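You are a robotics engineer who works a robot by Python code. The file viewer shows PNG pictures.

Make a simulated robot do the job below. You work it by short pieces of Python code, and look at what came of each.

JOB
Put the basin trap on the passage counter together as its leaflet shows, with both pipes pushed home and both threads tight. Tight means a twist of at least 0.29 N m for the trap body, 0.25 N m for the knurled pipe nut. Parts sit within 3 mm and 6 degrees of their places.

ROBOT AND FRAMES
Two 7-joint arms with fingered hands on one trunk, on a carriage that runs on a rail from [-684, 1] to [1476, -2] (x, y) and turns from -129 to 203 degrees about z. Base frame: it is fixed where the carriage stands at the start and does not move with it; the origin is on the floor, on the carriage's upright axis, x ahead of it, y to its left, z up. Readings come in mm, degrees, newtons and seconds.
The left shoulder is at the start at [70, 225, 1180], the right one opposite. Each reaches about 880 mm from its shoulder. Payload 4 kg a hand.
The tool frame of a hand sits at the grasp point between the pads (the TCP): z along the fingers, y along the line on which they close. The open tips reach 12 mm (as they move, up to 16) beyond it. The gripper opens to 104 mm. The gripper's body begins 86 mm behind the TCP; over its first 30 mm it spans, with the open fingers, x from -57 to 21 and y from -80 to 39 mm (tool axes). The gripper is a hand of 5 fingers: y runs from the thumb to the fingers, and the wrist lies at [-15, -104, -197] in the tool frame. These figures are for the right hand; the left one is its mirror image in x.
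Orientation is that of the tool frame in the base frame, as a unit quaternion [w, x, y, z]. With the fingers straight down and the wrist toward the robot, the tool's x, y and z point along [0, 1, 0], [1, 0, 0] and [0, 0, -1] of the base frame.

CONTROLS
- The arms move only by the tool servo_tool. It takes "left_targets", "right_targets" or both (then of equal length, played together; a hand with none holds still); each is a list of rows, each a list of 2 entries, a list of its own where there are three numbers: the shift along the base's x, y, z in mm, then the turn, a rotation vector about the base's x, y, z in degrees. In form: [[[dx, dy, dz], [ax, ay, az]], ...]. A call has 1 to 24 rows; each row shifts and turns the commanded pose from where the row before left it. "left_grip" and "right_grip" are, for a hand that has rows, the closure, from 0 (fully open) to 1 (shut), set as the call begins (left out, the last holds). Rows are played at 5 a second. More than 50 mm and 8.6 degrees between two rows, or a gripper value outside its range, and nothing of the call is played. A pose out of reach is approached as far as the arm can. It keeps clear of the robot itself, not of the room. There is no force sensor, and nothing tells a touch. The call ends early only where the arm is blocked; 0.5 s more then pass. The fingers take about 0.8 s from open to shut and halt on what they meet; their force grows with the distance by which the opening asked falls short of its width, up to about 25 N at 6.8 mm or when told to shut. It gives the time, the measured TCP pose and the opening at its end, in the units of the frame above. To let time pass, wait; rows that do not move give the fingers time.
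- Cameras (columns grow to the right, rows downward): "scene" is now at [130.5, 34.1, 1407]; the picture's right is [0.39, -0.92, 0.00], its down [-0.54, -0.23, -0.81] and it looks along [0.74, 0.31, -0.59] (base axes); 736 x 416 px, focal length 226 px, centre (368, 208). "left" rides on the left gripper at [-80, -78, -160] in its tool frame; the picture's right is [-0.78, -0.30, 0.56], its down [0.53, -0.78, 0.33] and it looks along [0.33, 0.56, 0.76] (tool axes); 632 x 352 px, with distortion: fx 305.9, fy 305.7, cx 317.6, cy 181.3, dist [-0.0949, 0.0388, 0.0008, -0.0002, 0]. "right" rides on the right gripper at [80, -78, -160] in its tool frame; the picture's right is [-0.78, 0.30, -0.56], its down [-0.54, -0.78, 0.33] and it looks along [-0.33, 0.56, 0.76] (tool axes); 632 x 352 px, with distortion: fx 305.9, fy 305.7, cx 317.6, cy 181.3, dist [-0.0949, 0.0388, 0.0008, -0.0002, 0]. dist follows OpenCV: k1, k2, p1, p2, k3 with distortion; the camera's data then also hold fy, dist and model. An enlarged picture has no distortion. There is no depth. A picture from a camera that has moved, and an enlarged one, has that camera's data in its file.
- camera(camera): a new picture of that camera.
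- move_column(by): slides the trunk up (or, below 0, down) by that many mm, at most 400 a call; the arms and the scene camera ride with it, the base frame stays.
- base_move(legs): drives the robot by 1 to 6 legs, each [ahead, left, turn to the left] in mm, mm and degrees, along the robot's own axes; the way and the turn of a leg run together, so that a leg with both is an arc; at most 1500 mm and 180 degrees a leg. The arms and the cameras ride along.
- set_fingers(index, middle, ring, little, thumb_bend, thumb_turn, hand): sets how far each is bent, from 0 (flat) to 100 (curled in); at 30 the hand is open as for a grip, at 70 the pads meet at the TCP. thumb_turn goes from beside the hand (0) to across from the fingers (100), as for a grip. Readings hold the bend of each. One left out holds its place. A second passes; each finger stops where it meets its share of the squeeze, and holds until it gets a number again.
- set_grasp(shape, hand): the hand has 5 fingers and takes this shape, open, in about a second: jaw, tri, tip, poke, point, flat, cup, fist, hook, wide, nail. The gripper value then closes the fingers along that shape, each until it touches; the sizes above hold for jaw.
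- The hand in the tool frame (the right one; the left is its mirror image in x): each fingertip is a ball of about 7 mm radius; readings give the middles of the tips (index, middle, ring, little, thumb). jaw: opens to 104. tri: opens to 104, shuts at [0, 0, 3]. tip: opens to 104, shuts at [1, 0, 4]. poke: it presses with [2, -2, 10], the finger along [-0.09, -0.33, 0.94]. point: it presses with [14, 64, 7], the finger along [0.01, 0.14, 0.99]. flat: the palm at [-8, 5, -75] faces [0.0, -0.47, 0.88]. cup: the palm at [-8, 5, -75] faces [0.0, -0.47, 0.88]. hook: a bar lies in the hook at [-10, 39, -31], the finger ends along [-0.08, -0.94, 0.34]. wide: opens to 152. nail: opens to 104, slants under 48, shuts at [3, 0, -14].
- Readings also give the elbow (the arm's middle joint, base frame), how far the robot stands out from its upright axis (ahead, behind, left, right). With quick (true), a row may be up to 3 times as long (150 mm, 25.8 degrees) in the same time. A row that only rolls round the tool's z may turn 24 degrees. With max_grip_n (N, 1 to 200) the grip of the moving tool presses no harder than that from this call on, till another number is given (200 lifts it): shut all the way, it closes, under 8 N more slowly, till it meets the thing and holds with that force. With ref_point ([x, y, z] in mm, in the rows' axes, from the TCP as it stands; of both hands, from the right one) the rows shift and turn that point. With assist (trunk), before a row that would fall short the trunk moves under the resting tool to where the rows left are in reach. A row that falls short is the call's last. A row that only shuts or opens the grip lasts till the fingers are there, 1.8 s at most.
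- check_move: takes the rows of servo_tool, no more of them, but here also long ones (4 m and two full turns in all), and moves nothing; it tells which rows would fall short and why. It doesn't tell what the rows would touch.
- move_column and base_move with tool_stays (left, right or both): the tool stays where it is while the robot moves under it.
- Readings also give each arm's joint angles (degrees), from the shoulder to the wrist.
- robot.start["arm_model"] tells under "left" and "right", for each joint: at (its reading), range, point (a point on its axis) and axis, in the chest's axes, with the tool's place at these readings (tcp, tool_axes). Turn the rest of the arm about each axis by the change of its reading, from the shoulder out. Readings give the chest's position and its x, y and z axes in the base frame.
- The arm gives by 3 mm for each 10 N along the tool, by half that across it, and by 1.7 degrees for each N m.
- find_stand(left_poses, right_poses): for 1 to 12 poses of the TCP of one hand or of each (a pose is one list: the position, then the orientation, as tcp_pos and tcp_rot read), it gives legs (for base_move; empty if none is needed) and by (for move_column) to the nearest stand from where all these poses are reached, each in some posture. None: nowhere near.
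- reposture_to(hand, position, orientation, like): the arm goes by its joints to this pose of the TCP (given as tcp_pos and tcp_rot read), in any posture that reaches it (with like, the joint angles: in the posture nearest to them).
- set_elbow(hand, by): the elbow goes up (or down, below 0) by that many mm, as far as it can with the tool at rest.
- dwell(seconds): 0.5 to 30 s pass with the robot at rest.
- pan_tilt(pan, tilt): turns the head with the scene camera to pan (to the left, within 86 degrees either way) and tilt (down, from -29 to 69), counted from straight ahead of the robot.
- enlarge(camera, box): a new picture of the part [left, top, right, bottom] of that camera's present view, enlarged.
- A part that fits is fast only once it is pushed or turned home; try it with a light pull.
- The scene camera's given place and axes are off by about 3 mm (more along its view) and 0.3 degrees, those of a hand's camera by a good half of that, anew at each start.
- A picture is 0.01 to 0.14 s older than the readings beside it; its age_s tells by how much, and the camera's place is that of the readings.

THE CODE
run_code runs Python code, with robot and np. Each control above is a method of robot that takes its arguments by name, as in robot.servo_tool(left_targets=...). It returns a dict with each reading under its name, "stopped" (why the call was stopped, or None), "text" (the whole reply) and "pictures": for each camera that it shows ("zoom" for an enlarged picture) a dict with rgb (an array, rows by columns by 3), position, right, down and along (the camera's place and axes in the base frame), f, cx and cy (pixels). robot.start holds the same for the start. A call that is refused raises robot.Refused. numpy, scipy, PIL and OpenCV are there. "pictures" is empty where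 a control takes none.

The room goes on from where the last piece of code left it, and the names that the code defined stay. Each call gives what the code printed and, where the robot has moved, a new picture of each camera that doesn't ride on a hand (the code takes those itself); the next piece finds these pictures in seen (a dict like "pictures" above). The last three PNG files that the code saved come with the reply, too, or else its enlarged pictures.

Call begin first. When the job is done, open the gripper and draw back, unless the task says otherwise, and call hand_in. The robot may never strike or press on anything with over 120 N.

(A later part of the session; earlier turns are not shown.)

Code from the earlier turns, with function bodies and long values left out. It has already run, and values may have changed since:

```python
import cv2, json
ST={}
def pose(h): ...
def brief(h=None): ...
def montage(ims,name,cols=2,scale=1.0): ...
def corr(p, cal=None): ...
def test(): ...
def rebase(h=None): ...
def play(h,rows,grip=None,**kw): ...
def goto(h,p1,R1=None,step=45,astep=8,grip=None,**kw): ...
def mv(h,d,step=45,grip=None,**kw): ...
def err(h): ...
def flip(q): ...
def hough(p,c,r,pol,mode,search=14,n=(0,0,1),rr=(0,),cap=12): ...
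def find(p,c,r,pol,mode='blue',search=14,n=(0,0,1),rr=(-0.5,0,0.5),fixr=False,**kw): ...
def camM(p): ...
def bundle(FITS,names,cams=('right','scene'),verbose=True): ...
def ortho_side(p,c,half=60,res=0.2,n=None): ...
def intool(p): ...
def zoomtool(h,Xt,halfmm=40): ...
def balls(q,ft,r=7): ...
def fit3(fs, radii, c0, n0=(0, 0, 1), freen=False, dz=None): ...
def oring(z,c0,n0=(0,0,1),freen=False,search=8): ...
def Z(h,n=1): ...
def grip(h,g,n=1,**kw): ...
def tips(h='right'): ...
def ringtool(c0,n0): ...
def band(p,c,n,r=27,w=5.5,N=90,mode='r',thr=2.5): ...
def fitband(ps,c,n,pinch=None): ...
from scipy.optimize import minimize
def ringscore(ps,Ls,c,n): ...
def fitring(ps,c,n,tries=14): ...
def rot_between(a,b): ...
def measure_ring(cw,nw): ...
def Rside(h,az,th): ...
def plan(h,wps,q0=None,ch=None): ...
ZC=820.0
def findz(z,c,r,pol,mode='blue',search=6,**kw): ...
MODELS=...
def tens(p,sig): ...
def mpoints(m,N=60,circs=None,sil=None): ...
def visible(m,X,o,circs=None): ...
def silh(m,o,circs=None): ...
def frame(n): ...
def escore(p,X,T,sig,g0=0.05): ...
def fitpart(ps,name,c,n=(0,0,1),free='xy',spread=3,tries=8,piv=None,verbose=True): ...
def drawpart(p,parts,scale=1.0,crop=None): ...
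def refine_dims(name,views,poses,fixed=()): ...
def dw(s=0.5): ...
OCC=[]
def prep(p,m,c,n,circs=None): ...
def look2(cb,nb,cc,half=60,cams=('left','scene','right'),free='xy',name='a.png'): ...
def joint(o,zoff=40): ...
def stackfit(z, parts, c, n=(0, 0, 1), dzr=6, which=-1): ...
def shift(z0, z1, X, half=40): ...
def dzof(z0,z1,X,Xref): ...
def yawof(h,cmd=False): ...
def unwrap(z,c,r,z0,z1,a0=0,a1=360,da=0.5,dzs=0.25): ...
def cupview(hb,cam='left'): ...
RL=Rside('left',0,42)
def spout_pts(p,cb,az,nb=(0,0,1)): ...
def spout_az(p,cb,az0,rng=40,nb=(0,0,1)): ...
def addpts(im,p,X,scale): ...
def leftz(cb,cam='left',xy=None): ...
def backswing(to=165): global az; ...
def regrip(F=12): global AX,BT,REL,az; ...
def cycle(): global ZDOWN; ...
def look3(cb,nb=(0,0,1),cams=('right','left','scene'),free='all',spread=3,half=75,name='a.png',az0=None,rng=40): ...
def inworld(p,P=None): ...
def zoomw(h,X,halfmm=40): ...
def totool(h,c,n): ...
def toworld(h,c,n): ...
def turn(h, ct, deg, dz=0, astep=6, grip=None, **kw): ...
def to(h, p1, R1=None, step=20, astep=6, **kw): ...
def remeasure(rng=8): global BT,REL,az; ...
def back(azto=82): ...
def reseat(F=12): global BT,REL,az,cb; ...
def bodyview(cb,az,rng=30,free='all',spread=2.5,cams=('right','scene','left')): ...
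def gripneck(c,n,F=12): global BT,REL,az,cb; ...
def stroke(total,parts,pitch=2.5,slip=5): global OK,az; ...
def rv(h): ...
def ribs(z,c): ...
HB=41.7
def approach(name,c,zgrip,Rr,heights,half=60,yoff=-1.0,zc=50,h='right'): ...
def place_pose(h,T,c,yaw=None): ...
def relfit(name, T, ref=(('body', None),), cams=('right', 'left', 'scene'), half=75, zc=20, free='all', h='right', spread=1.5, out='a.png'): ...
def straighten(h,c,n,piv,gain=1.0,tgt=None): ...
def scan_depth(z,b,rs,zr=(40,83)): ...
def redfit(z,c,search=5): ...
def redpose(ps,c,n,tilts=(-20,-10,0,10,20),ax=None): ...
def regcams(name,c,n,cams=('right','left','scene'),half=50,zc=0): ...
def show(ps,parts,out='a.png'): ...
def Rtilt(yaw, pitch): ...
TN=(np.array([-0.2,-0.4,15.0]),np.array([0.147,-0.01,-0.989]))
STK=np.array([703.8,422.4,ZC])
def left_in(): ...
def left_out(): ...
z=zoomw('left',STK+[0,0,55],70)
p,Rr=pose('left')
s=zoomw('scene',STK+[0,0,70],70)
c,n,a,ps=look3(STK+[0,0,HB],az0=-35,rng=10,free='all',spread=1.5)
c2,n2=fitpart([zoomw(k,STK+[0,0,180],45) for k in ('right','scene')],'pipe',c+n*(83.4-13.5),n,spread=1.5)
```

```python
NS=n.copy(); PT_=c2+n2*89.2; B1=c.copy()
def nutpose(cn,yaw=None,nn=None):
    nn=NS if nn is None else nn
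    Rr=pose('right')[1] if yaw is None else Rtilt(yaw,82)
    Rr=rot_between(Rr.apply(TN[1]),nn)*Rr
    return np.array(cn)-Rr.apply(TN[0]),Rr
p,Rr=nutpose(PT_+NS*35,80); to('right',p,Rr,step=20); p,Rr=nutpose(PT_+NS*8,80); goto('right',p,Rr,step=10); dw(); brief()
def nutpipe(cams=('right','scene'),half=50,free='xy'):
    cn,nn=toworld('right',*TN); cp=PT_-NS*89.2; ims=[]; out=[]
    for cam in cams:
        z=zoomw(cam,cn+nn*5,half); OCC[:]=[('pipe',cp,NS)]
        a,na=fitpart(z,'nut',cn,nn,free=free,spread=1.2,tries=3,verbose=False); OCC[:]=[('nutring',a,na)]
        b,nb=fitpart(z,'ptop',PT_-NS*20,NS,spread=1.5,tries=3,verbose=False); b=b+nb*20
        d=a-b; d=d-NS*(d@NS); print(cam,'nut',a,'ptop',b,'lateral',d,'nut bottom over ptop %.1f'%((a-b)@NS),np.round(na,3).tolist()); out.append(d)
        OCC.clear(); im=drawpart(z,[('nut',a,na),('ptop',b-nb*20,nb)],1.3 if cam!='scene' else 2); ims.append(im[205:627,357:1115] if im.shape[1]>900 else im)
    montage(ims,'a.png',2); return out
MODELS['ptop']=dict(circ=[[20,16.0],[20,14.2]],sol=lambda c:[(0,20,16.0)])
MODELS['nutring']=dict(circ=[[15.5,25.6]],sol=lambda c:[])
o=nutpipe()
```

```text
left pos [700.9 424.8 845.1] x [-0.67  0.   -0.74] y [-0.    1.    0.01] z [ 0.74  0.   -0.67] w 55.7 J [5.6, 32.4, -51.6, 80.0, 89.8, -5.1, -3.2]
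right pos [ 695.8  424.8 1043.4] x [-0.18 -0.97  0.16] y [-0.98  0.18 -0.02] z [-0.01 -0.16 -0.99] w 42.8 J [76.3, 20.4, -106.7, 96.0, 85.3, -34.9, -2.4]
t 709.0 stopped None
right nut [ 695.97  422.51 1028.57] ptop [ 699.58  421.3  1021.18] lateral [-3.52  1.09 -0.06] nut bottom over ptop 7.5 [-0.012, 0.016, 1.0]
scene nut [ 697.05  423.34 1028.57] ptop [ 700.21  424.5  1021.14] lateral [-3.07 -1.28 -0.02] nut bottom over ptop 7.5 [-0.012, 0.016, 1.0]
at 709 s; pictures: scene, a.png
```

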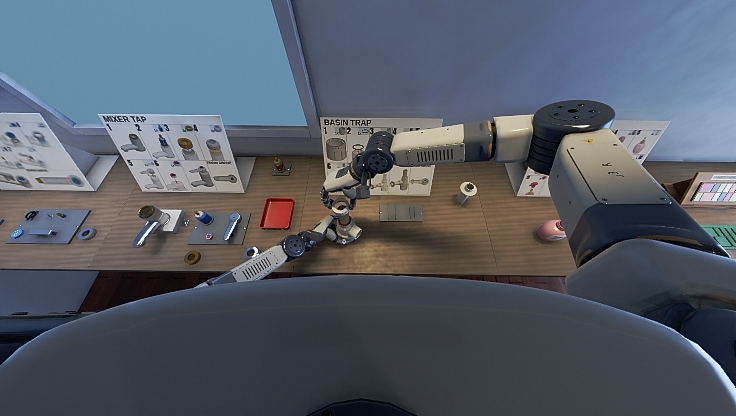

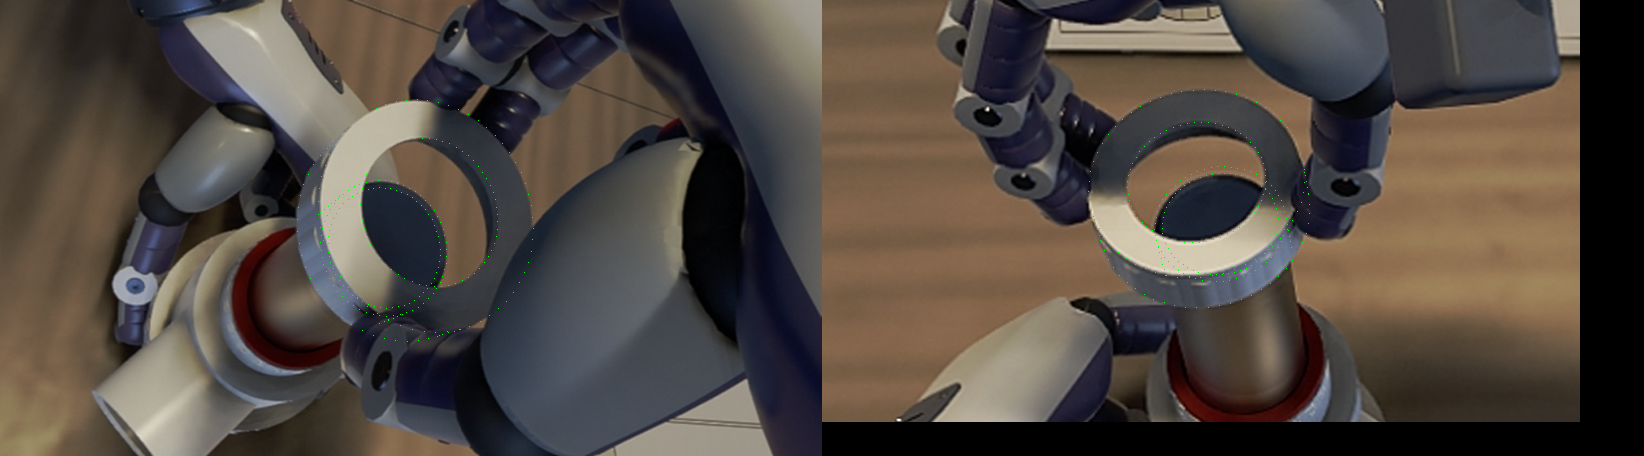

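```python
rebase('right'); mv('right',[2.5,0,-4],step=3); dw(); o=nutpipe()
d=np.mean(o,0); print(d)
if np.linalg.norm(d)<3:
    rebase('right'); mv('right',-0.6*d-NS*11,step=3); dw(); brief(); o=nutpipe()
```

```text
right nut [ 699.48  425.8  1024.57] ptop [ 700.94  423.94 1021.16] lateral [-1.41  1.81 -0.05] nut bottom over ptop 3.5 [-0.012, 0.016, 1.0]
scene nut [ 699.26  423.73 1024.6 ] ptop [ 700.21  422.8  1021.17] lateral [-0.9   0.87 -0.03] nut bottom over ptop 3.5 [-0.012, 0.016, 1.0]
[-1.16  1.34 -0.04]
left pos [700.9 424.8 845.1] x [-0.67  0.   -0.74] y [-0.    1.    0.01] z [ 0.74  0.   -0.67] w 55.7 J [5.6, 32.4, -51.7, 80.1, 89.4, -5.0, -2.7]
right pos [ 699.9  425.1 1028.9] x [-0.18 -0.97  0.16] y [-0.98  0.18 -0.02] z [-0.01 -0.16 -0.99] w 42.5 J [75.5, 20.3, -108.2, 95.1, 85.2, -33.2, -3.2]
t 712.0 stopped None
right nut [ 700.19  422.71 1014.08] ptop [ 699.08  424.38 1021.13] lateral [ 1.01 -1.56  0.04] nut bottom over ptop -7.1 [-0.012, 0.016, 1.0]
scene nut [ 700.4   422.1  1014.09] ptop [ 699.31  425.54 1021.11] lateral [ 1.   -3.32  0.06] nut bottom over ptop -7.1 [-0.012, 0.016, 1.0]
at 712 s; pictures: scene, a.png
```

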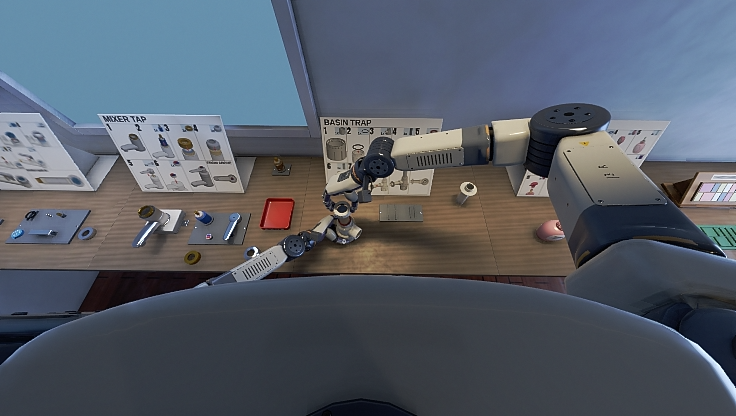

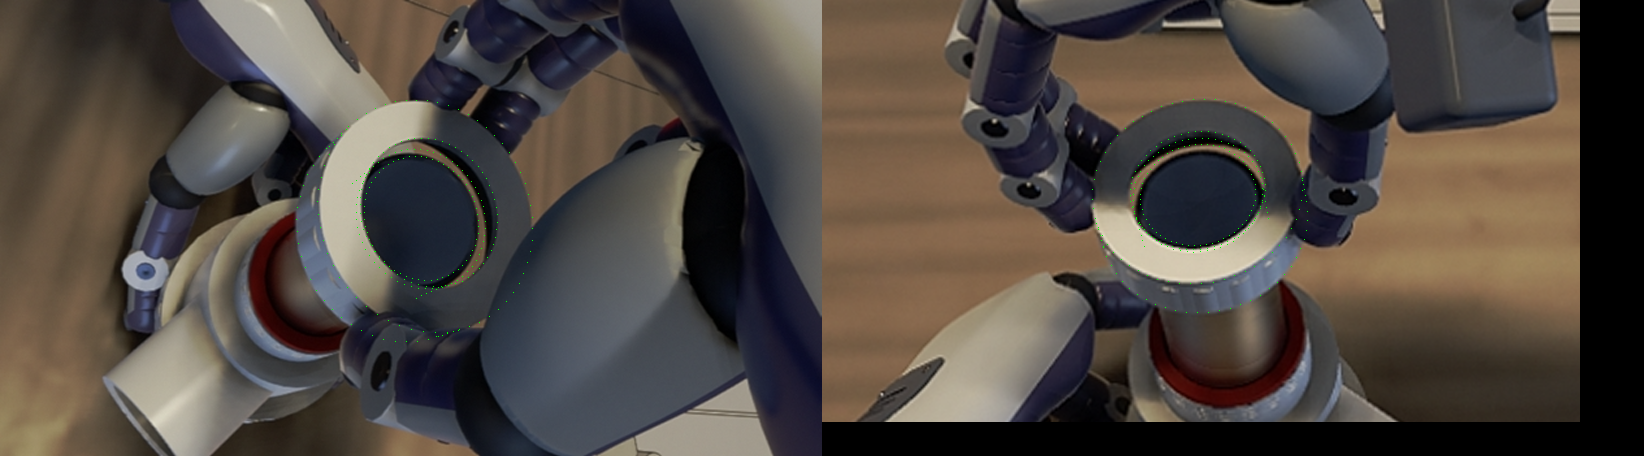

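```python
def arcfit(z,c,n,circs,keep,spread=1.5):
    F=frame(n); X,T=mpoints(None,N=120,circs=circs); rng=np.random.default_rng(0)
    k=keep(c+X@F.T); X,T=X[k],T[k]
    sc=lambda x,sig:-np.mean(escore(z,c+(X+[x[0],x[1],0])@F.T,T@F.T,sig))
    cand=rng.normal(0,spread,(300,2)); cand[0]=0; ss=[sc(x,2.0) for x in cand]; res=[]
    for x in cand[np.argsort(ss)[:4]]:
        s=minimize(sc,x,args=(1.2,),method='Nelder-Mead',options=dict(initial_simplex=np.vstack([x,x+np.eye(2)*0.3]),xatol=0.01,fatol=1e-4)); res.append((s.fun,s.x))
    res.sort(key=lambda t:t[0]); x=res[0][1]; return c+F@[x[0],x[1],0],(c+(X+[x[0],x[1],0])@F.T),-res[0][0]
def thru(z,a,na,P,r=15.6):
    o=np.array(z['position']); ok=np.ones(len(P),bool)
    for h in (15.5,11.5):
        c=a+na*h; t=((c-P)@na)/((o-P)@na); Q=P+(o-P)*t[:,None]; ok&=(np.linalg.norm(Q-c,axis=1)<r)|(t<0)
    return ok
def nutpipe2(cams=('right','scene')):
    cn,nn=toworld('right',*TN); ims=[]; out=[]; sl=[]
    for cam in cams:
        z=zoomw(cam,cn+nn*13,30); OCC.clear()
        a,na=fitpart(z,'nut',cn,nn,spread=1.2,tries=3,verbose=False)
        b0=a+NS*((PT_-a)@NS)
        b,P,s=arcfit(z,b0,NS,[[0,16.0],[0,14.2]],lambda P:thru(z,a,na,P,16.0))
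        d=a-b; d=d-NS*(d@NS); v=np.array(z['position'])-b; v=v/(v@NS)-NS; print(cam,'lateral',d,'h %.1f'%((a-b)@NS),'s %.2f'%s,'slope',v); out.append(d); sl.append(v)
        k=1.3 if cam!='scene' else 2.6; im=drawpart(z,[('nut',a,na)],k); addpts(im,z,P,k); H,W=im.shape[:2]; ims.append(im[max(0,H//2-228):H//2+228,max(0,W//2-400):W//2+400])
    montage(ims,'a.png',2); return out,sl
o,sl=nutpipe2()
```

```text
right lateral [-0.23  0.17 -0.01] h -7.1 s 0.77 slope [ 0.35 -0.37  0.01]
scene lateral [ 1.5  -1.7   0.05] h -7.1 s 0.89 slope [ 0.14 -0.54  0.01]
at 712 s; pictures: a.png
```

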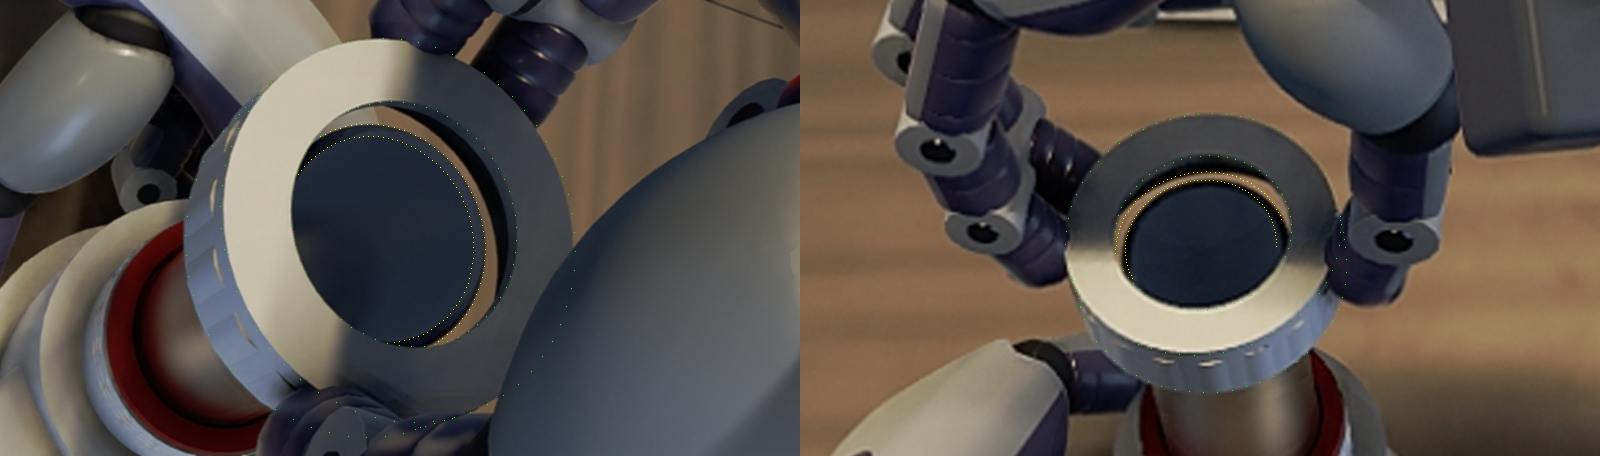

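```python
mv('right',-NS*3.5,step=1.5); dw(); o,sl=nutpipe2(('right',)); print(err('right'))
if np.linalg.norm(o[0])<0.9:
    mv('right',-NS*6,step=1.5); dw(); print(err('right')); brief()
    cn,nn=toworld('right',*TN); z=zoomw('right',cn+nn*13,35); s=zoomw('scene',cn+nn*5,45); OCC.clear()
    a,na=fitpart(z,'nut',cn,nn,free='all',spread=1,tries=3); print(totool('right',a,na))
    montage([z['rgb'],s['rgb']],'b.png',2,1.2)
```

```text
right lateral [ 1.71 -2.21  0.06] h -12.0 s 0.68 slope [ 0.37 -0.4   0.01]
(array([ 0.52, -2.17, -0.92]), array([-0.,  0.,  0.]))
at 713 s; pictures: scene, a.png
```

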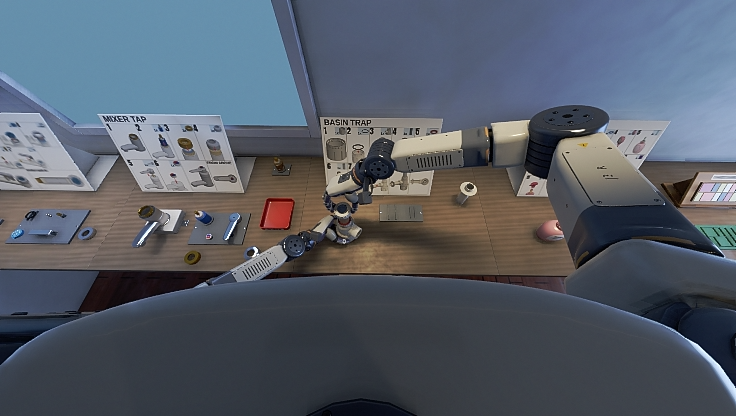

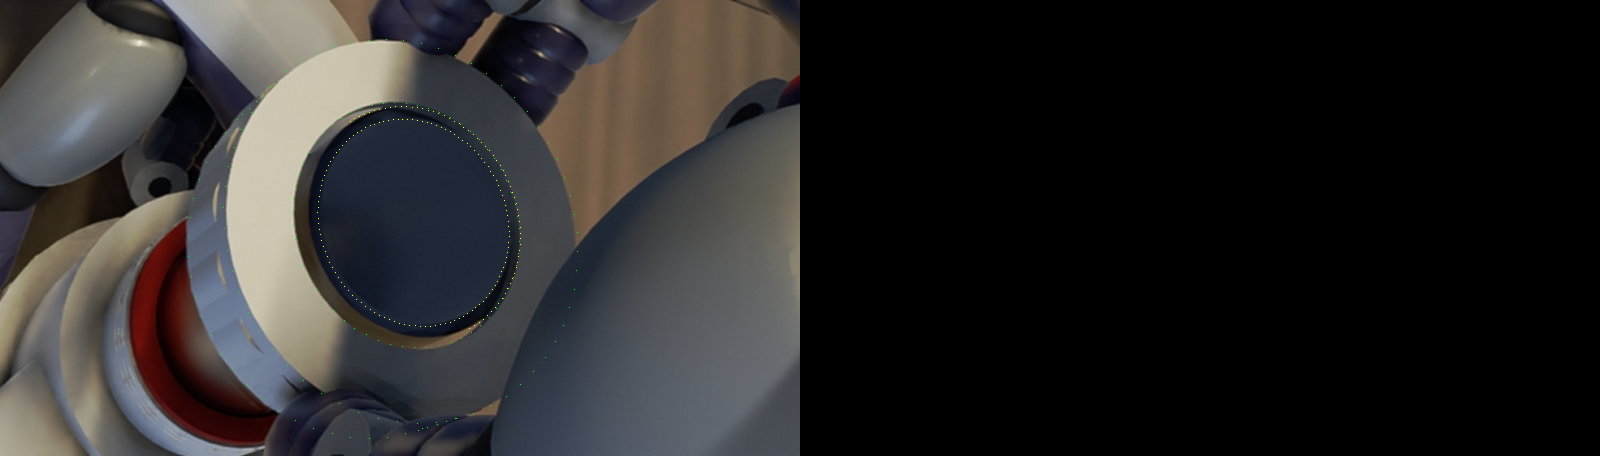

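```python
def gam(im,g=0.6): return (255*(im/255.)**g).astype(np.uint8)
def two(X,h1=26,h2=30,out='a.png',g=0.6):
    z=zoomw('right',X,h1); s=zoomw('scene',X,h2); a=cv2.resize(gam(z['rgb'],g),None,fx=1.5,fy=1.5,interpolation=cv2.INTER_CUBIC); b=cv2.resize(gam(s['rgb'],g),None,fx=3,fy=3,interpolation=cv2.INTER_CUBIC)
    H,W=b.shape[:2]; montage([a[:,100:-100],b[H//2-264:H//2+264,W//2-374:W//2+374]],out,2); return z,s
cn,nn=toworld('right',*TN); z,s=two(cn+nn*14); brief()
```

```text
left pos [700.9 425.1 845.3] x [-0.67  0.   -0.74] y [-0.    1.    0.01] z [ 0.74  0.   -0.67] w 56.2 J [5.6, 32.4, -51.7, 80.1, 89.5, -5.0, -2.8]
right pos [ 700.5  424.4 1024. ] x [-0.18 -0.97  0.16] y [-0.98  0.18 -0.02] z [-0.01 -0.16 -0.99] w 42.5 J [75.0, 20.3, -108.3, 94.8, 84.8, -32.9, -3.4]
t 713.5 stopped None
at 713 s; pictures: a.png
```

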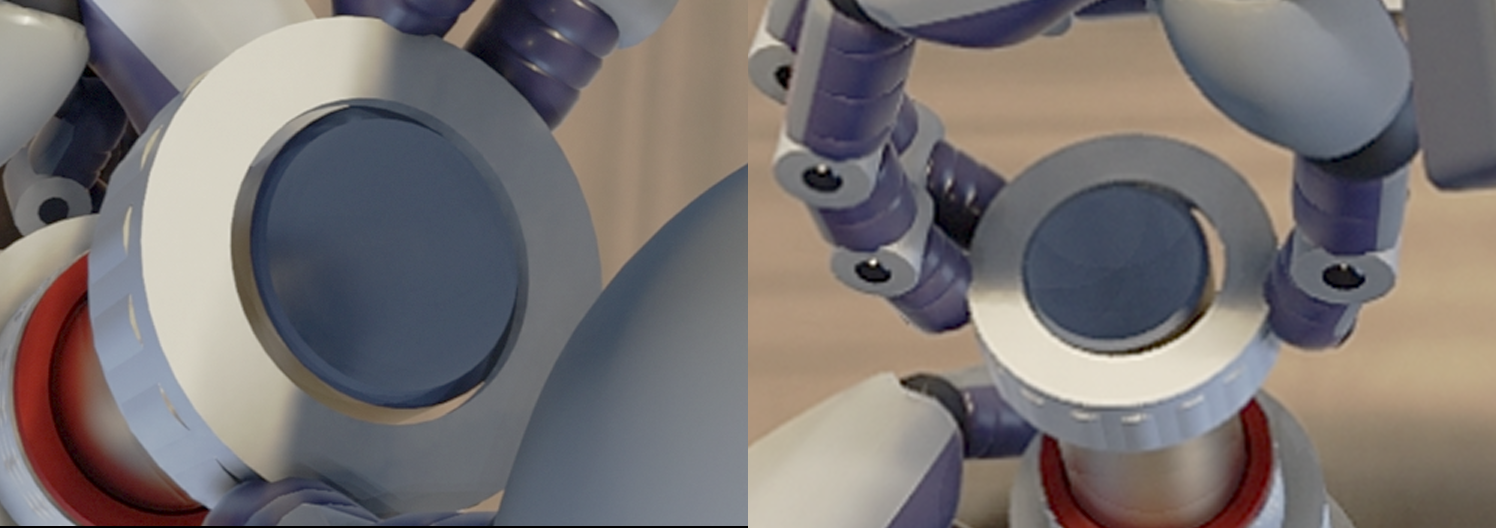

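```python
mv('right',NS*3,step=1.5); dw(); o,sl=nutpipe2(); print(err('right')); brief()
cn,nn=toworld('right',*TN); z,s=two(cn+nn*14,out='b.png')
OCC.clear(); zl=zoomw('left',B1+[0,0,50],70); fitpart(zl,'body',B1,NS,free='all',spread=1.3,tries=3); print(B1,NS)
```

```text
right lateral [ 1.24 -0.88  0.03] h -9.0 s 0.77 slope [ 0.36 -0.38  0.01]
scene lateral [ 1.69 -0.71  0.03] h -9.0 s 0.85 slope [ 0.14 -0.54  0.01]
(array([-0.74, -1.31, -0.92]), array([-0.,  0.,  0.]))
left pos [700.8 424.8 845.1] x [-0.67  0.   -0.74] y [-0.    1.    0.01] z [ 0.74  0.   -0.67] w 56.2 J [5.6, 32.4, -51.7, 80.1, 89.4, -5.0, -2.7]
right pos [ 699.2  425.3 1027. ] x [-0.18 -0.97  0.16] y [-0.98  0.18 -0.02] z [-0.01 -0.16 -0.99] w 42.5 J [75.2, 20.2, -108.1, 94.9, 85.0, -33.2, -3.3]
t 714.9 stopped None
body at [700.27 422.74 863.2 ] n [-0.008, 0.014, 1.0] score 0.63
[701.46 421.23 862.07] [-0.01  0.02  1.  ]
at 715 s; pictures: scene, a.png, b.png
```

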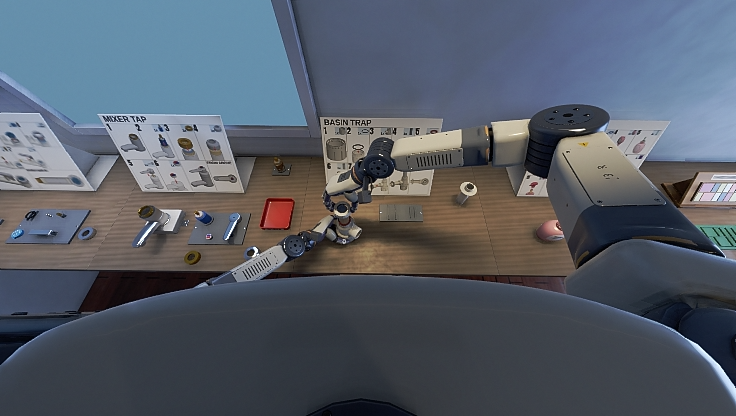

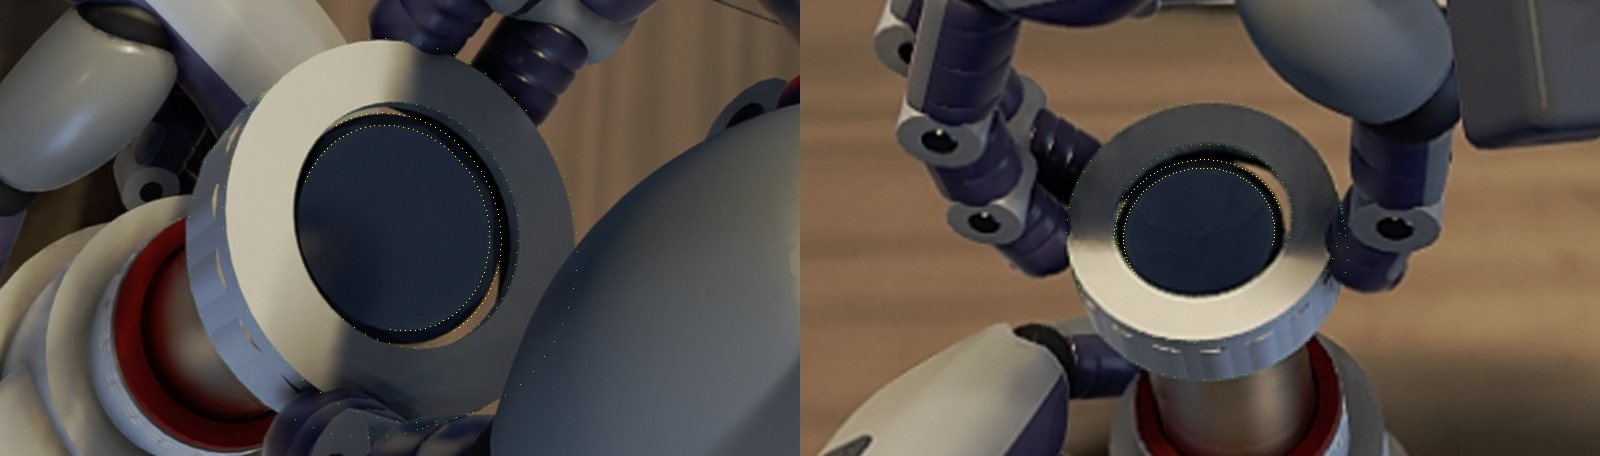

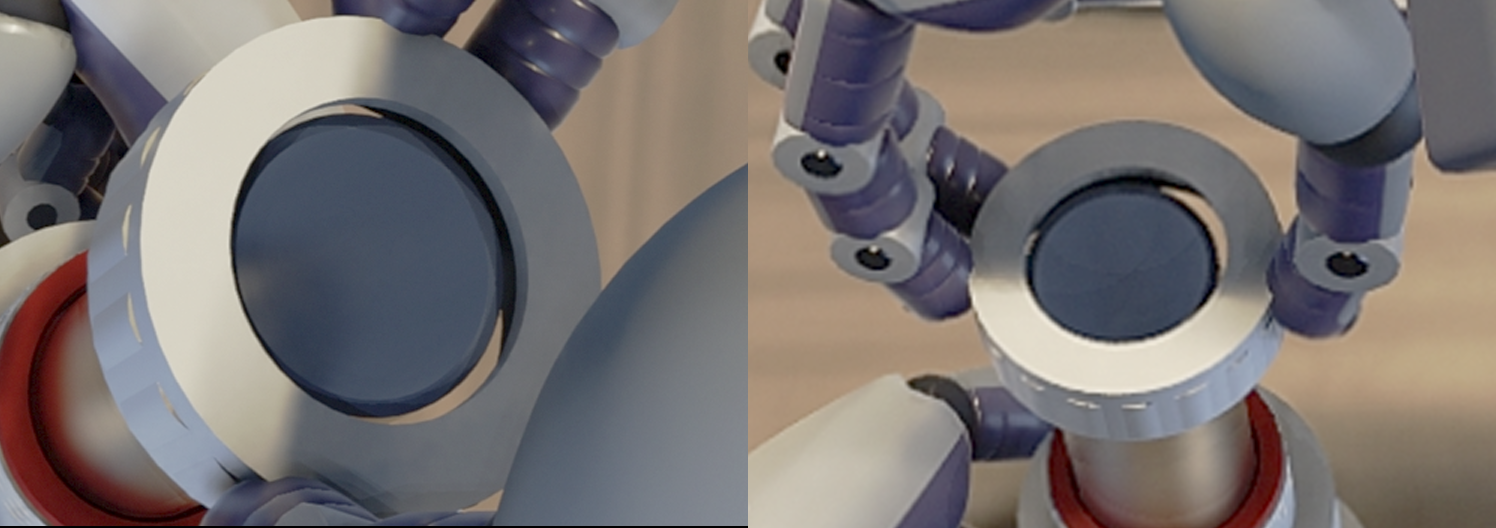

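```python
mv('right',np.array([-1.7,1.0,0])-NS*1.0,step=1.5); dw(); o,sl=nutpipe2(); print(err('right'))
```

```text
right lateral [-1.29  0.75 -0.03] h -8.8 s 0.75 slope [ 0.35 -0.37  0.01]
scene lateral [-0.1  -0.7   0.01] h -8.8 s 0.87 slope [ 0.14 -0.54  0.01]
(array([-0.05, -1.1 ,  0.18]), array([-0.,  0.,  0.]))
at 716 s; pictures: scene, a.png
```

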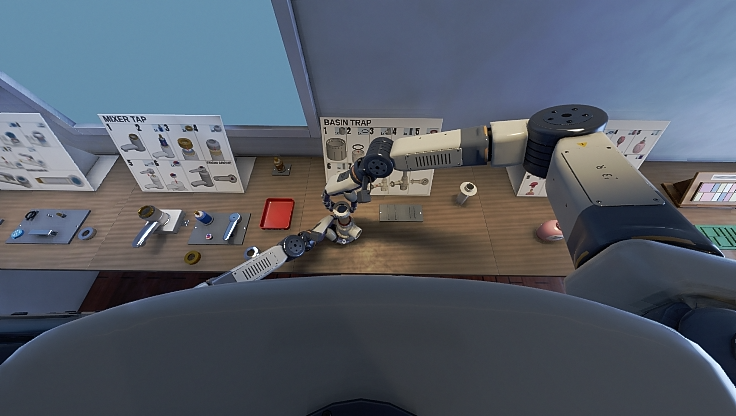

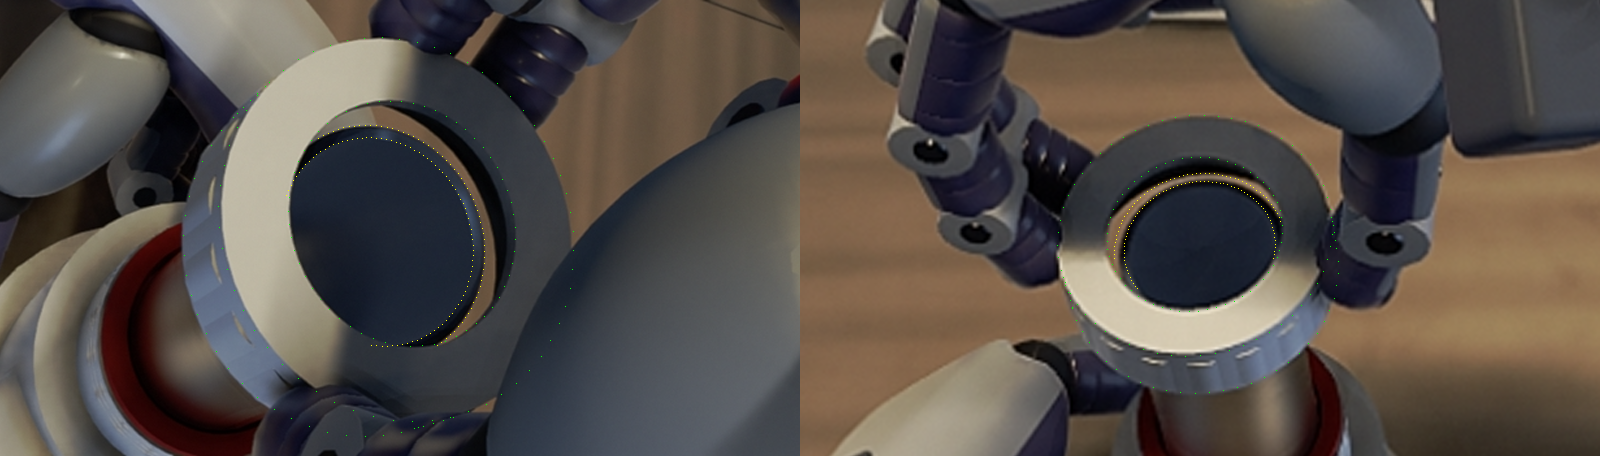

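```python
mv('right',-NS*2.5,step=1.3); dw(); o,sl=nutpipe2(('right',)); print(err('right')); cn,nn=toworld('right',*TN); z,s=two(cn+nn*14,out='b.png')
```

```text
right lateral [-1.14  0.94 -0.03] h -12.9 s 0.78 slope [ 0.35 -0.38  0.01]
(array([ 0.22, -1.86, -1.32]), array([-0.,  0.,  0.]))
at 718 s; pictures: scene, a.png, b.png
```

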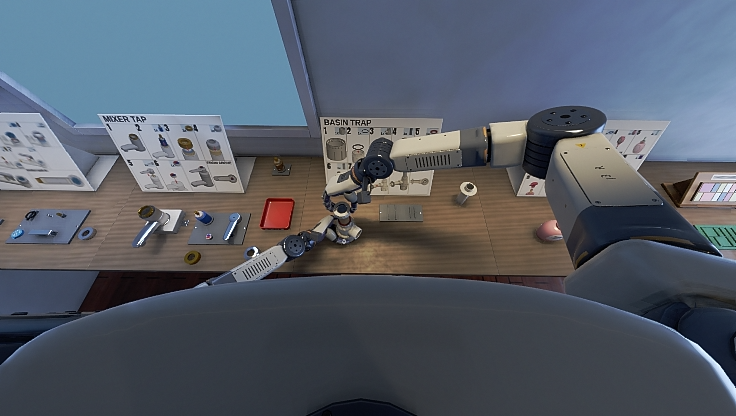

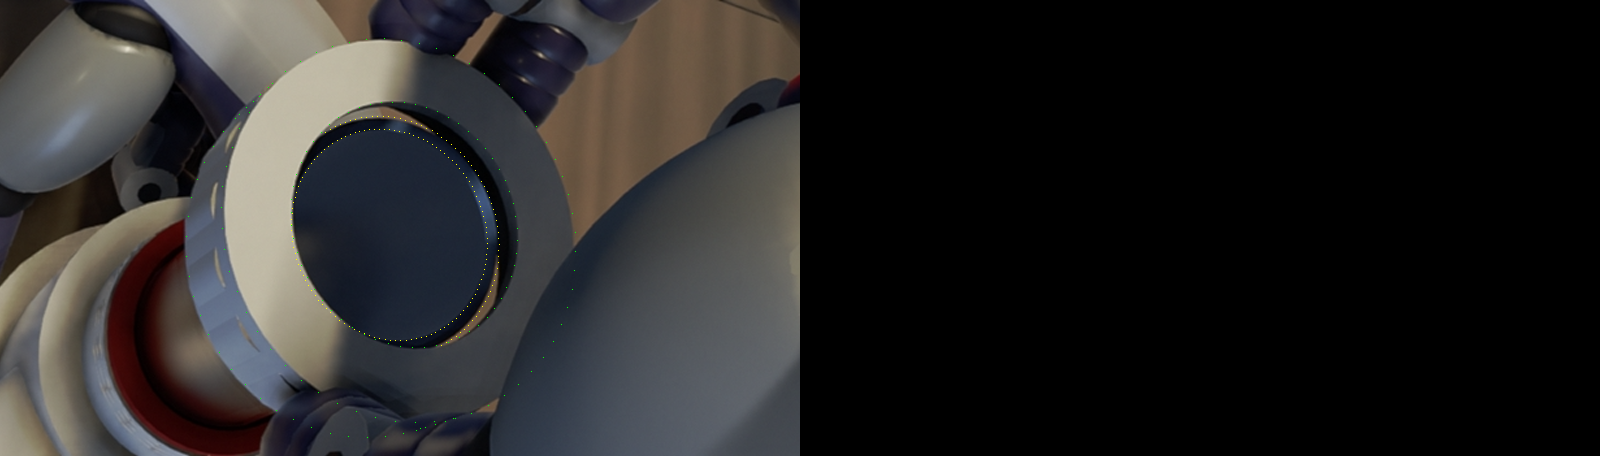

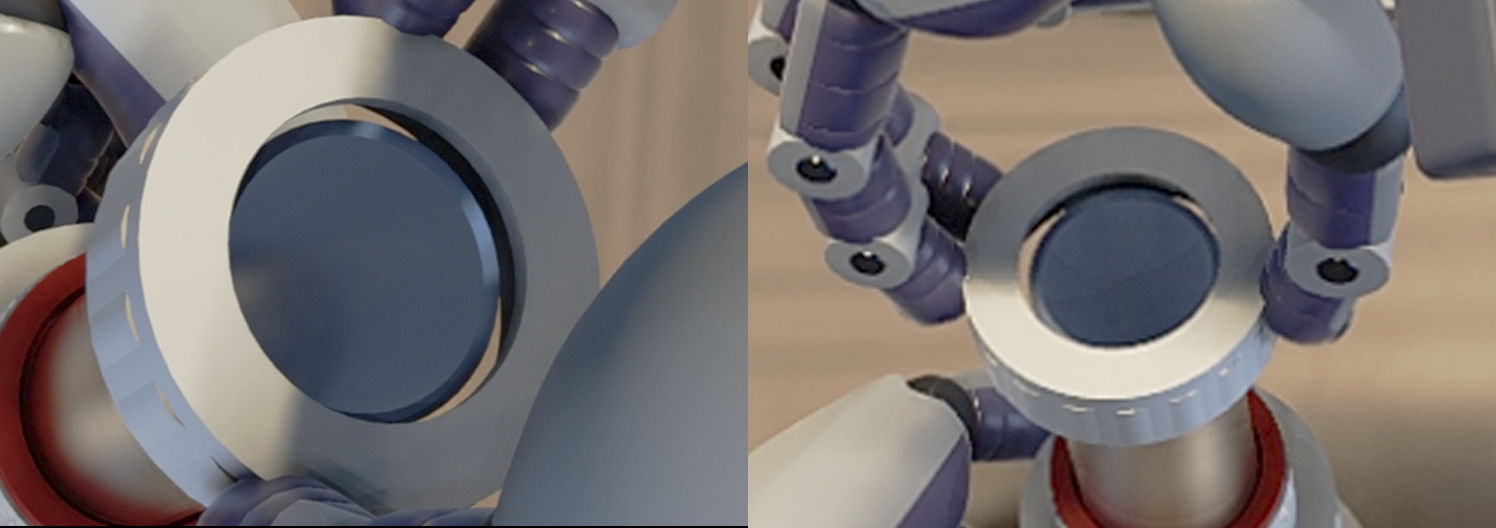

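```python
mv('right',np.array([0.6,-0.3,0])-NS*0.5,step=1.3); mv('right',-NS*3,step=1.0); dw(); print(err('right')); brief(); cn,nn=toworld('right',*TN); z,s=two(cn+nn*14,out='b.png')
```

```text
(array([-0.22, -0.4 , -0.73]), array([-0.,  0.,  0.]))
left pos [700.8 424.7 845.2] x [-0.67  0.   -0.74] y [-0.    1.    0.01] z [ 0.74  0.   -0.67] w 55.8 J [5.6, 32.5, -51.7, 80.1, 89.3, -5.0, -2.6]
right pos [ 698.7  426.8 1020.2] x [-0.18 -0.97  0.16] y [-0.98  0.18 -0.02] z [-0.01 -0.16 -0.99] w 42.1 J [74.3, 19.8, -108.1, 93.6, 85.2, -32.9, -4.3]
t 719.5 stopped None
at 720 s; pictures: scene, b.png
```

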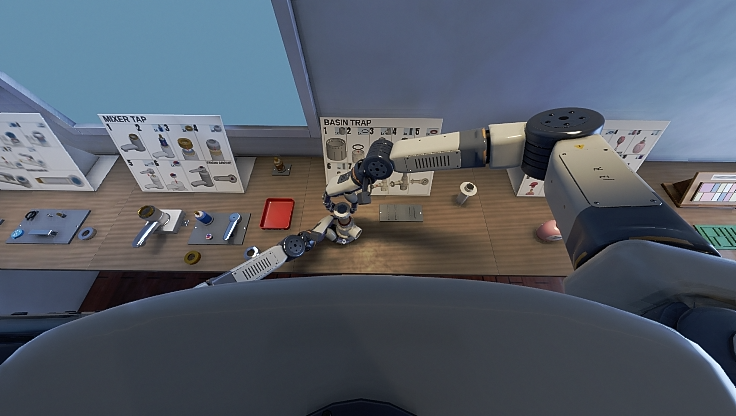

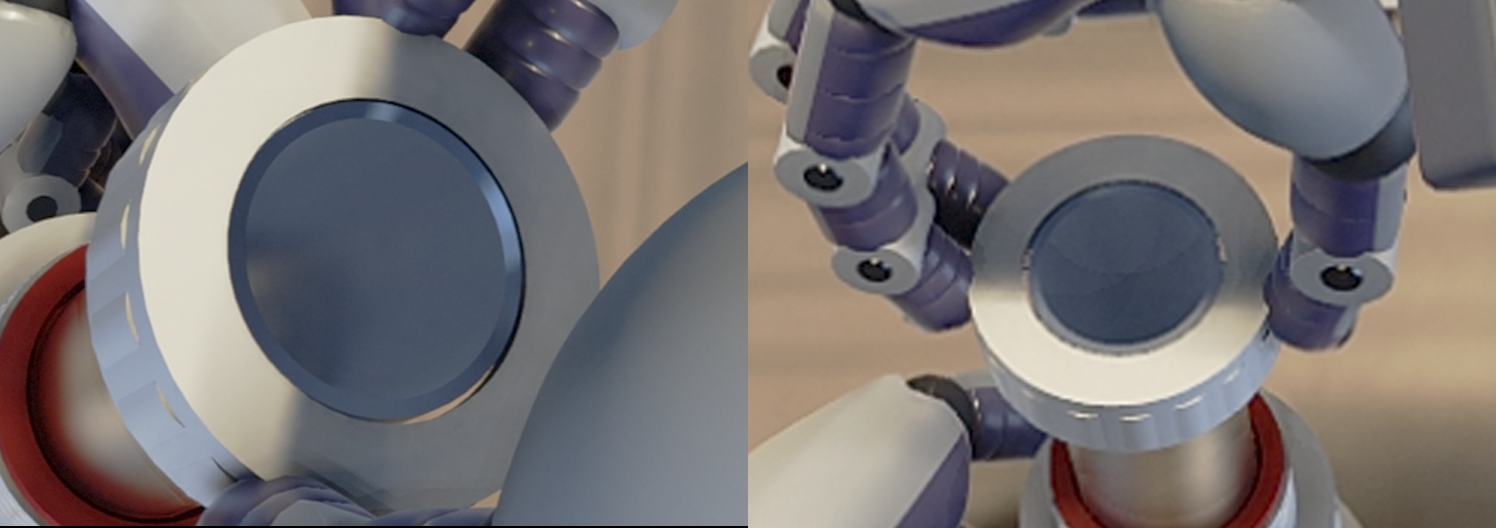

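```python
ims=[]
for d in (10,20,20):
    mv('right',-NS*d,step=2.5); dw(); e=err('right')[0]; cn,nn=toworld('right',*TN); print(cn,e,rv('right'),ST['right_grip_width'])
    if e[2]>1.5: break
z=zoomw('right',cn+nn*25,55); s=zoomw('scene',cn+nn*25,60); l=zoomw('left',cn+nn*0,55)
montage([gam(z['rgb'],.7),gam(l['rgb'],.7),gam(s['rgb'],.7)],'a.png',2,1.2)
```

```text
[699.45 422.49 995.18] [ 0.05 -2.25 -0.93] [-0.  0.  0.] 42.1
[700.05 422.59 976.68] [ 0.4  -1.83  0.57] [-0.  0.  0.] 41.3
[698.65 423.39 956.28] [-1.25 -0.72  0.16] [-0.  0.  0.] 41.9
at 727 s; pictures: scene, a.png
```

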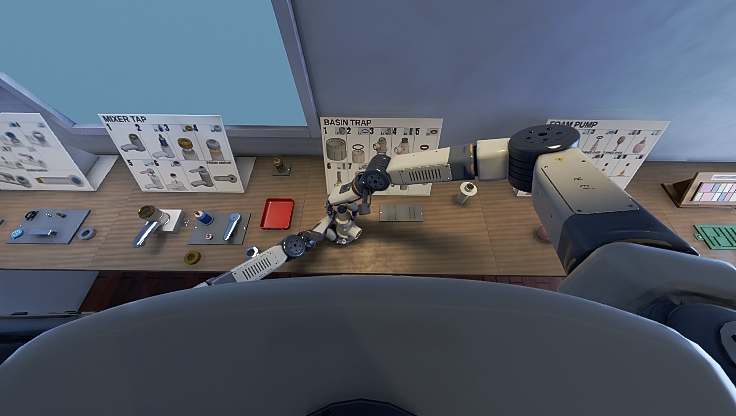

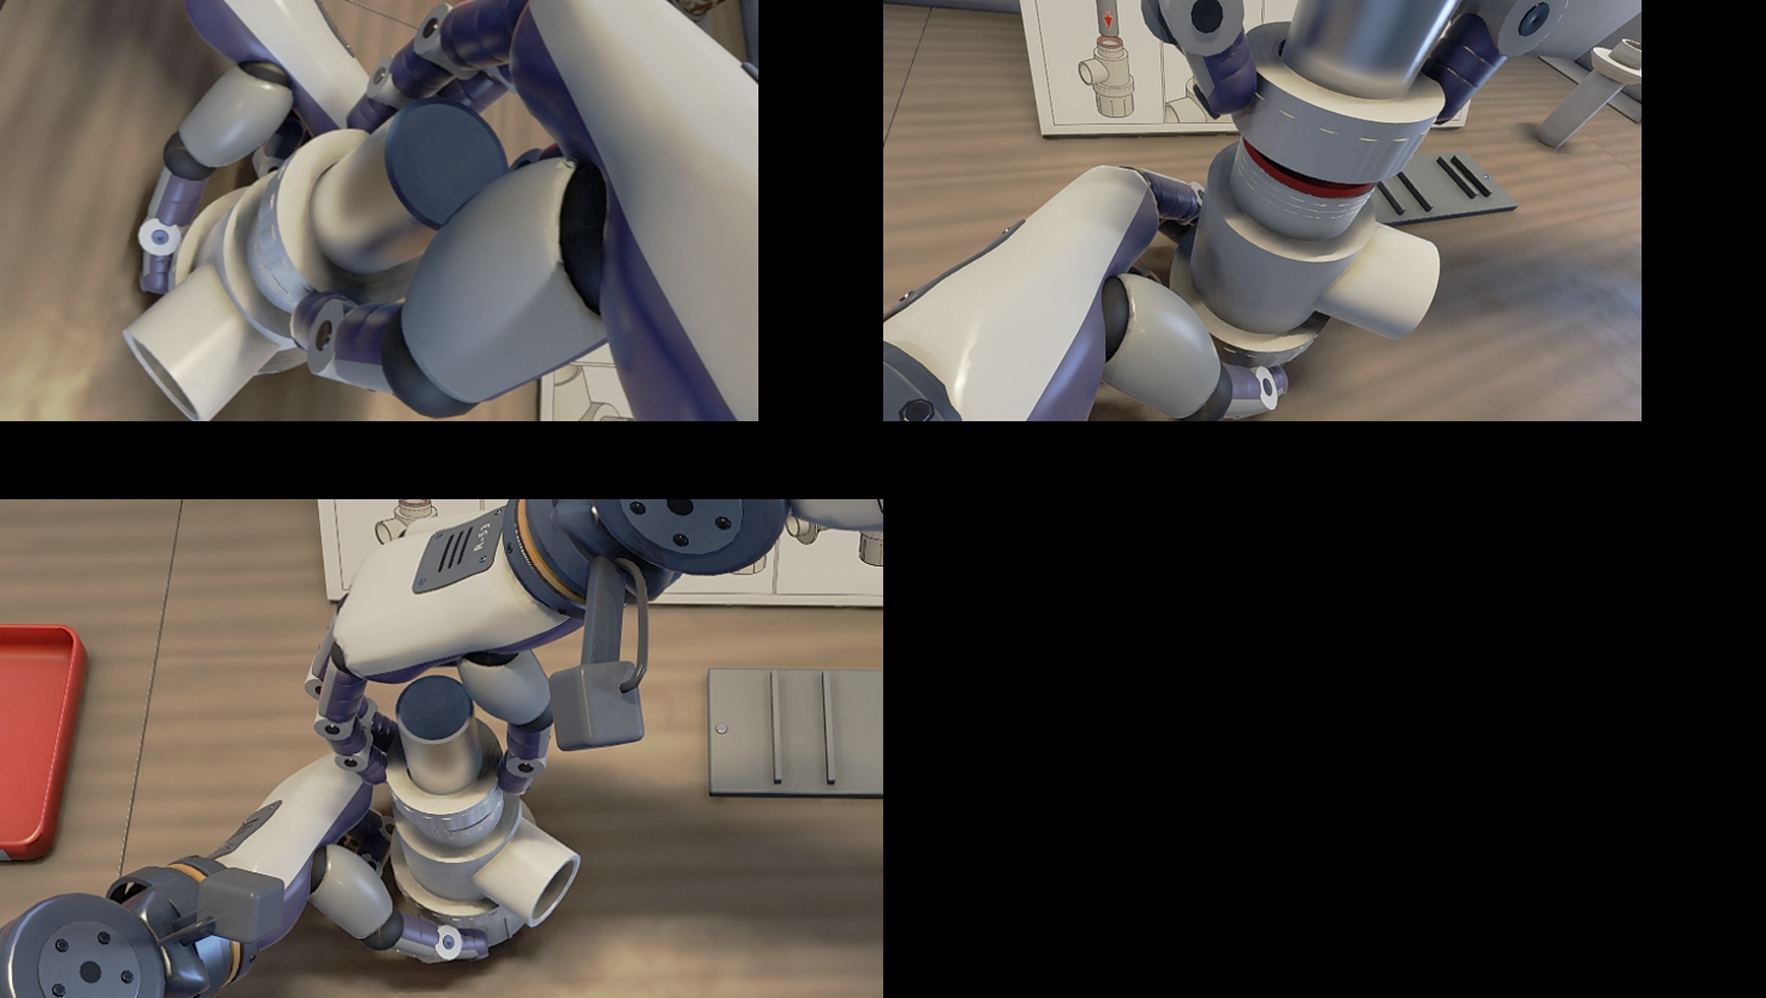

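```python
MODELS['bodyl']=dict(circ=[[65.6,21.2],[65.6,29],[16,28.9],[16.4,36],[0,35.8]],sol=lambda c:[(0,16.4,36),(16.4,65.6,29),(65.6,83.6,21.4)])
MODELS['nuts']=dict(circ=[[15.5,25.6],[0,25.6]],sol=lambda c:[(0,15.5,25.6)])
NH=11.0
def nuth(pred=None,half=55):
    global NH
    z=zoomw('left',B1+NS*70,half); OCC[:]=[('nut',B1+NS*(83.4+(NH if pred is None else pred)),NS)]
    c,n=fitpart(z,'bodyl',B1,NS,free='xy',spread=1.3,tries=3,verbose=False)
    c,zo,s,im=stackfit(z,[('bodyl',0),('nuts',83.4+(NH if pred is None else pred))],c,NS,dzr=4); NH=zo-83.4
    return c,NH,s,im,z
ims=[]
for d in (0,6,4,2):
    if d: mv('right',-NS*d,step=2); dw()
    c,h,s,im,z=nuth(NH-d); ims.append(im); print('nut bottom rel neck top %.1f'%h,'s %.2f'%s,c,'kin',toworld('right',*TN)[0],err('right')[0],ST['right_grip_width'])
    if err('right')[0][2]>2: break
montage(ims,'a.png',2)
```

```text
nut bottom rel neck top 10.0 s 0.53 [700.83 422.55 862.04] kin [698.65 423.39 956.28] [-1.25 -0.72  0.16] 41.9
nut bottom rel neck top 4.4 s 0.53 [700.86 422.49 862.05] kin [698.95 422.99 948.58] [-1.02 -1.02 -1.54] 41.5
nut bottom rel neck top 0.6 s 0.53 [701.2  422.79 862.05] kin [697.65 422.59 946.58] [-2.37 -1.36  0.46] 41.5
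nut bottom rel neck top -1.0 s 0.51 [701.59 422.69 862.05] kin [700.46 421.83 942.87] [ 0.41 -2.13 -1.24] 41.5
at 730 s; pictures: scene, a.png
```

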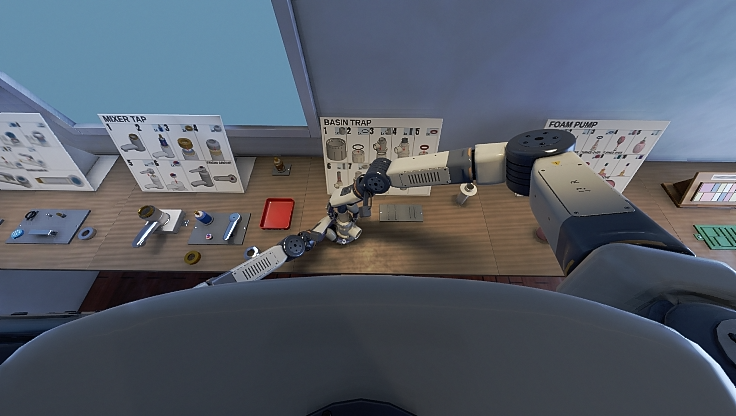

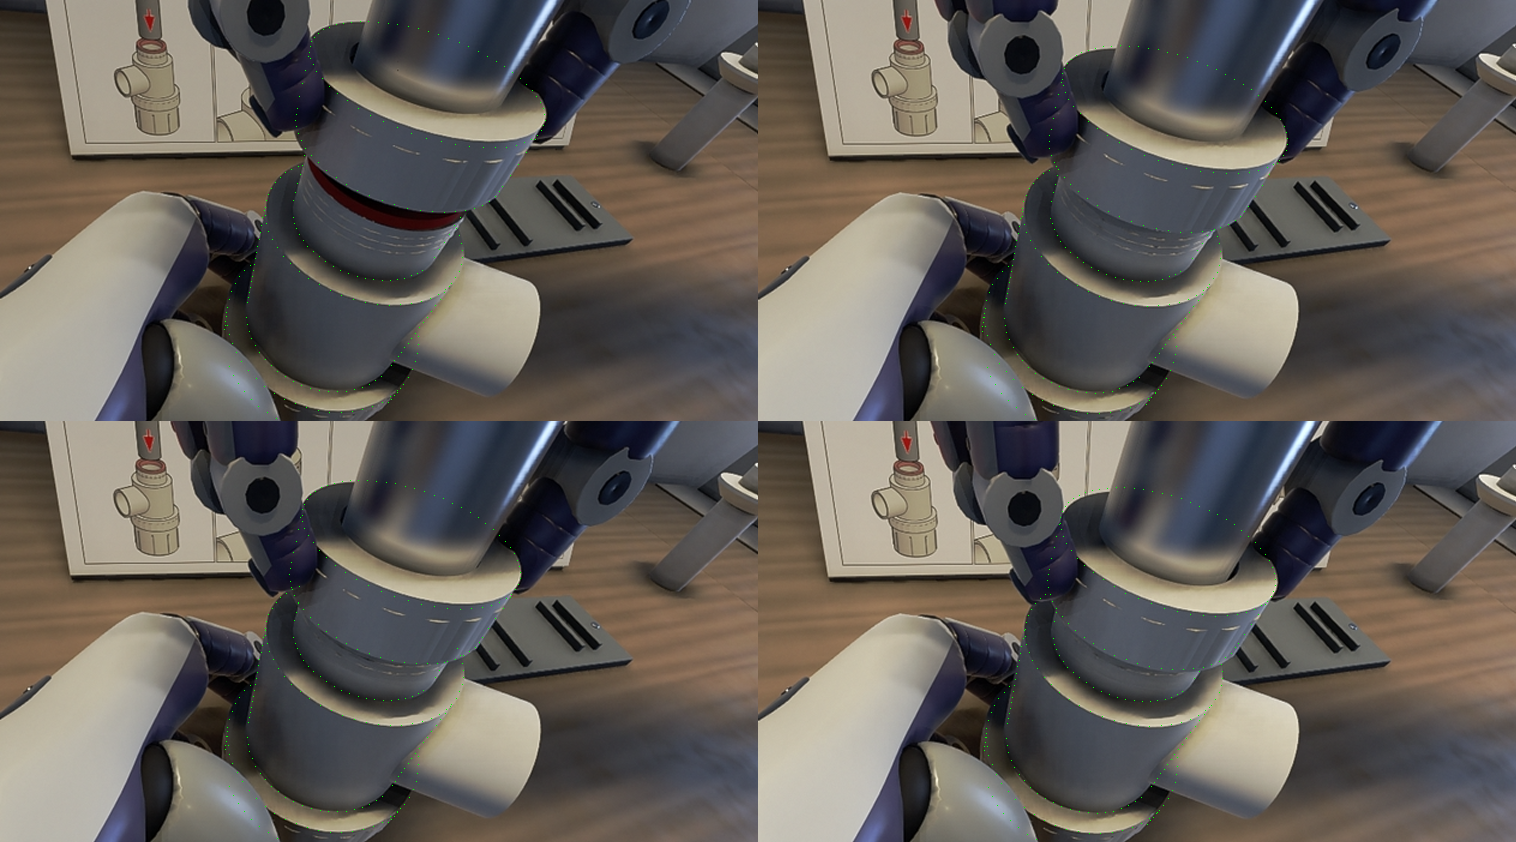

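```python
ims=[]; prev=NH
for d in (1.5,1.5):
    mv('right',-NS*d,step=1.5); dw()
    c,h,s,im,z=nuth(NH-d/2); ims.append(im); print('nut bottom rel neck top %.1f'%h,'s %.2f'%s,c,'kin',toworld('right',*TN)[0],err('right')[0],ST['right_grip_width'])
    if prev-h<0.5: break
    prev=h
ims.append(gam(zoomw('scene',B1+NS*120,50)['rgb'],.7)); ims.append(gam(zoomw('right',B1+NS*130,50)['rgb'],.7))
montage(ims,'a.png',2)
```

```text
nut bottom rel neck top -2.3 s 0.57 [700.89 423.7  862.03] kin [699.06 424.63 942.67] [-1.01  0.7   0.06] 41.5
nut bottom rel neck top -2.5 s 0.58 [700.85 423.44 862.03] kin [699.11 424.33 942.47] [-0.93  0.42  1.36] 41.5
at 733 s; pictures: scene, a.png
```

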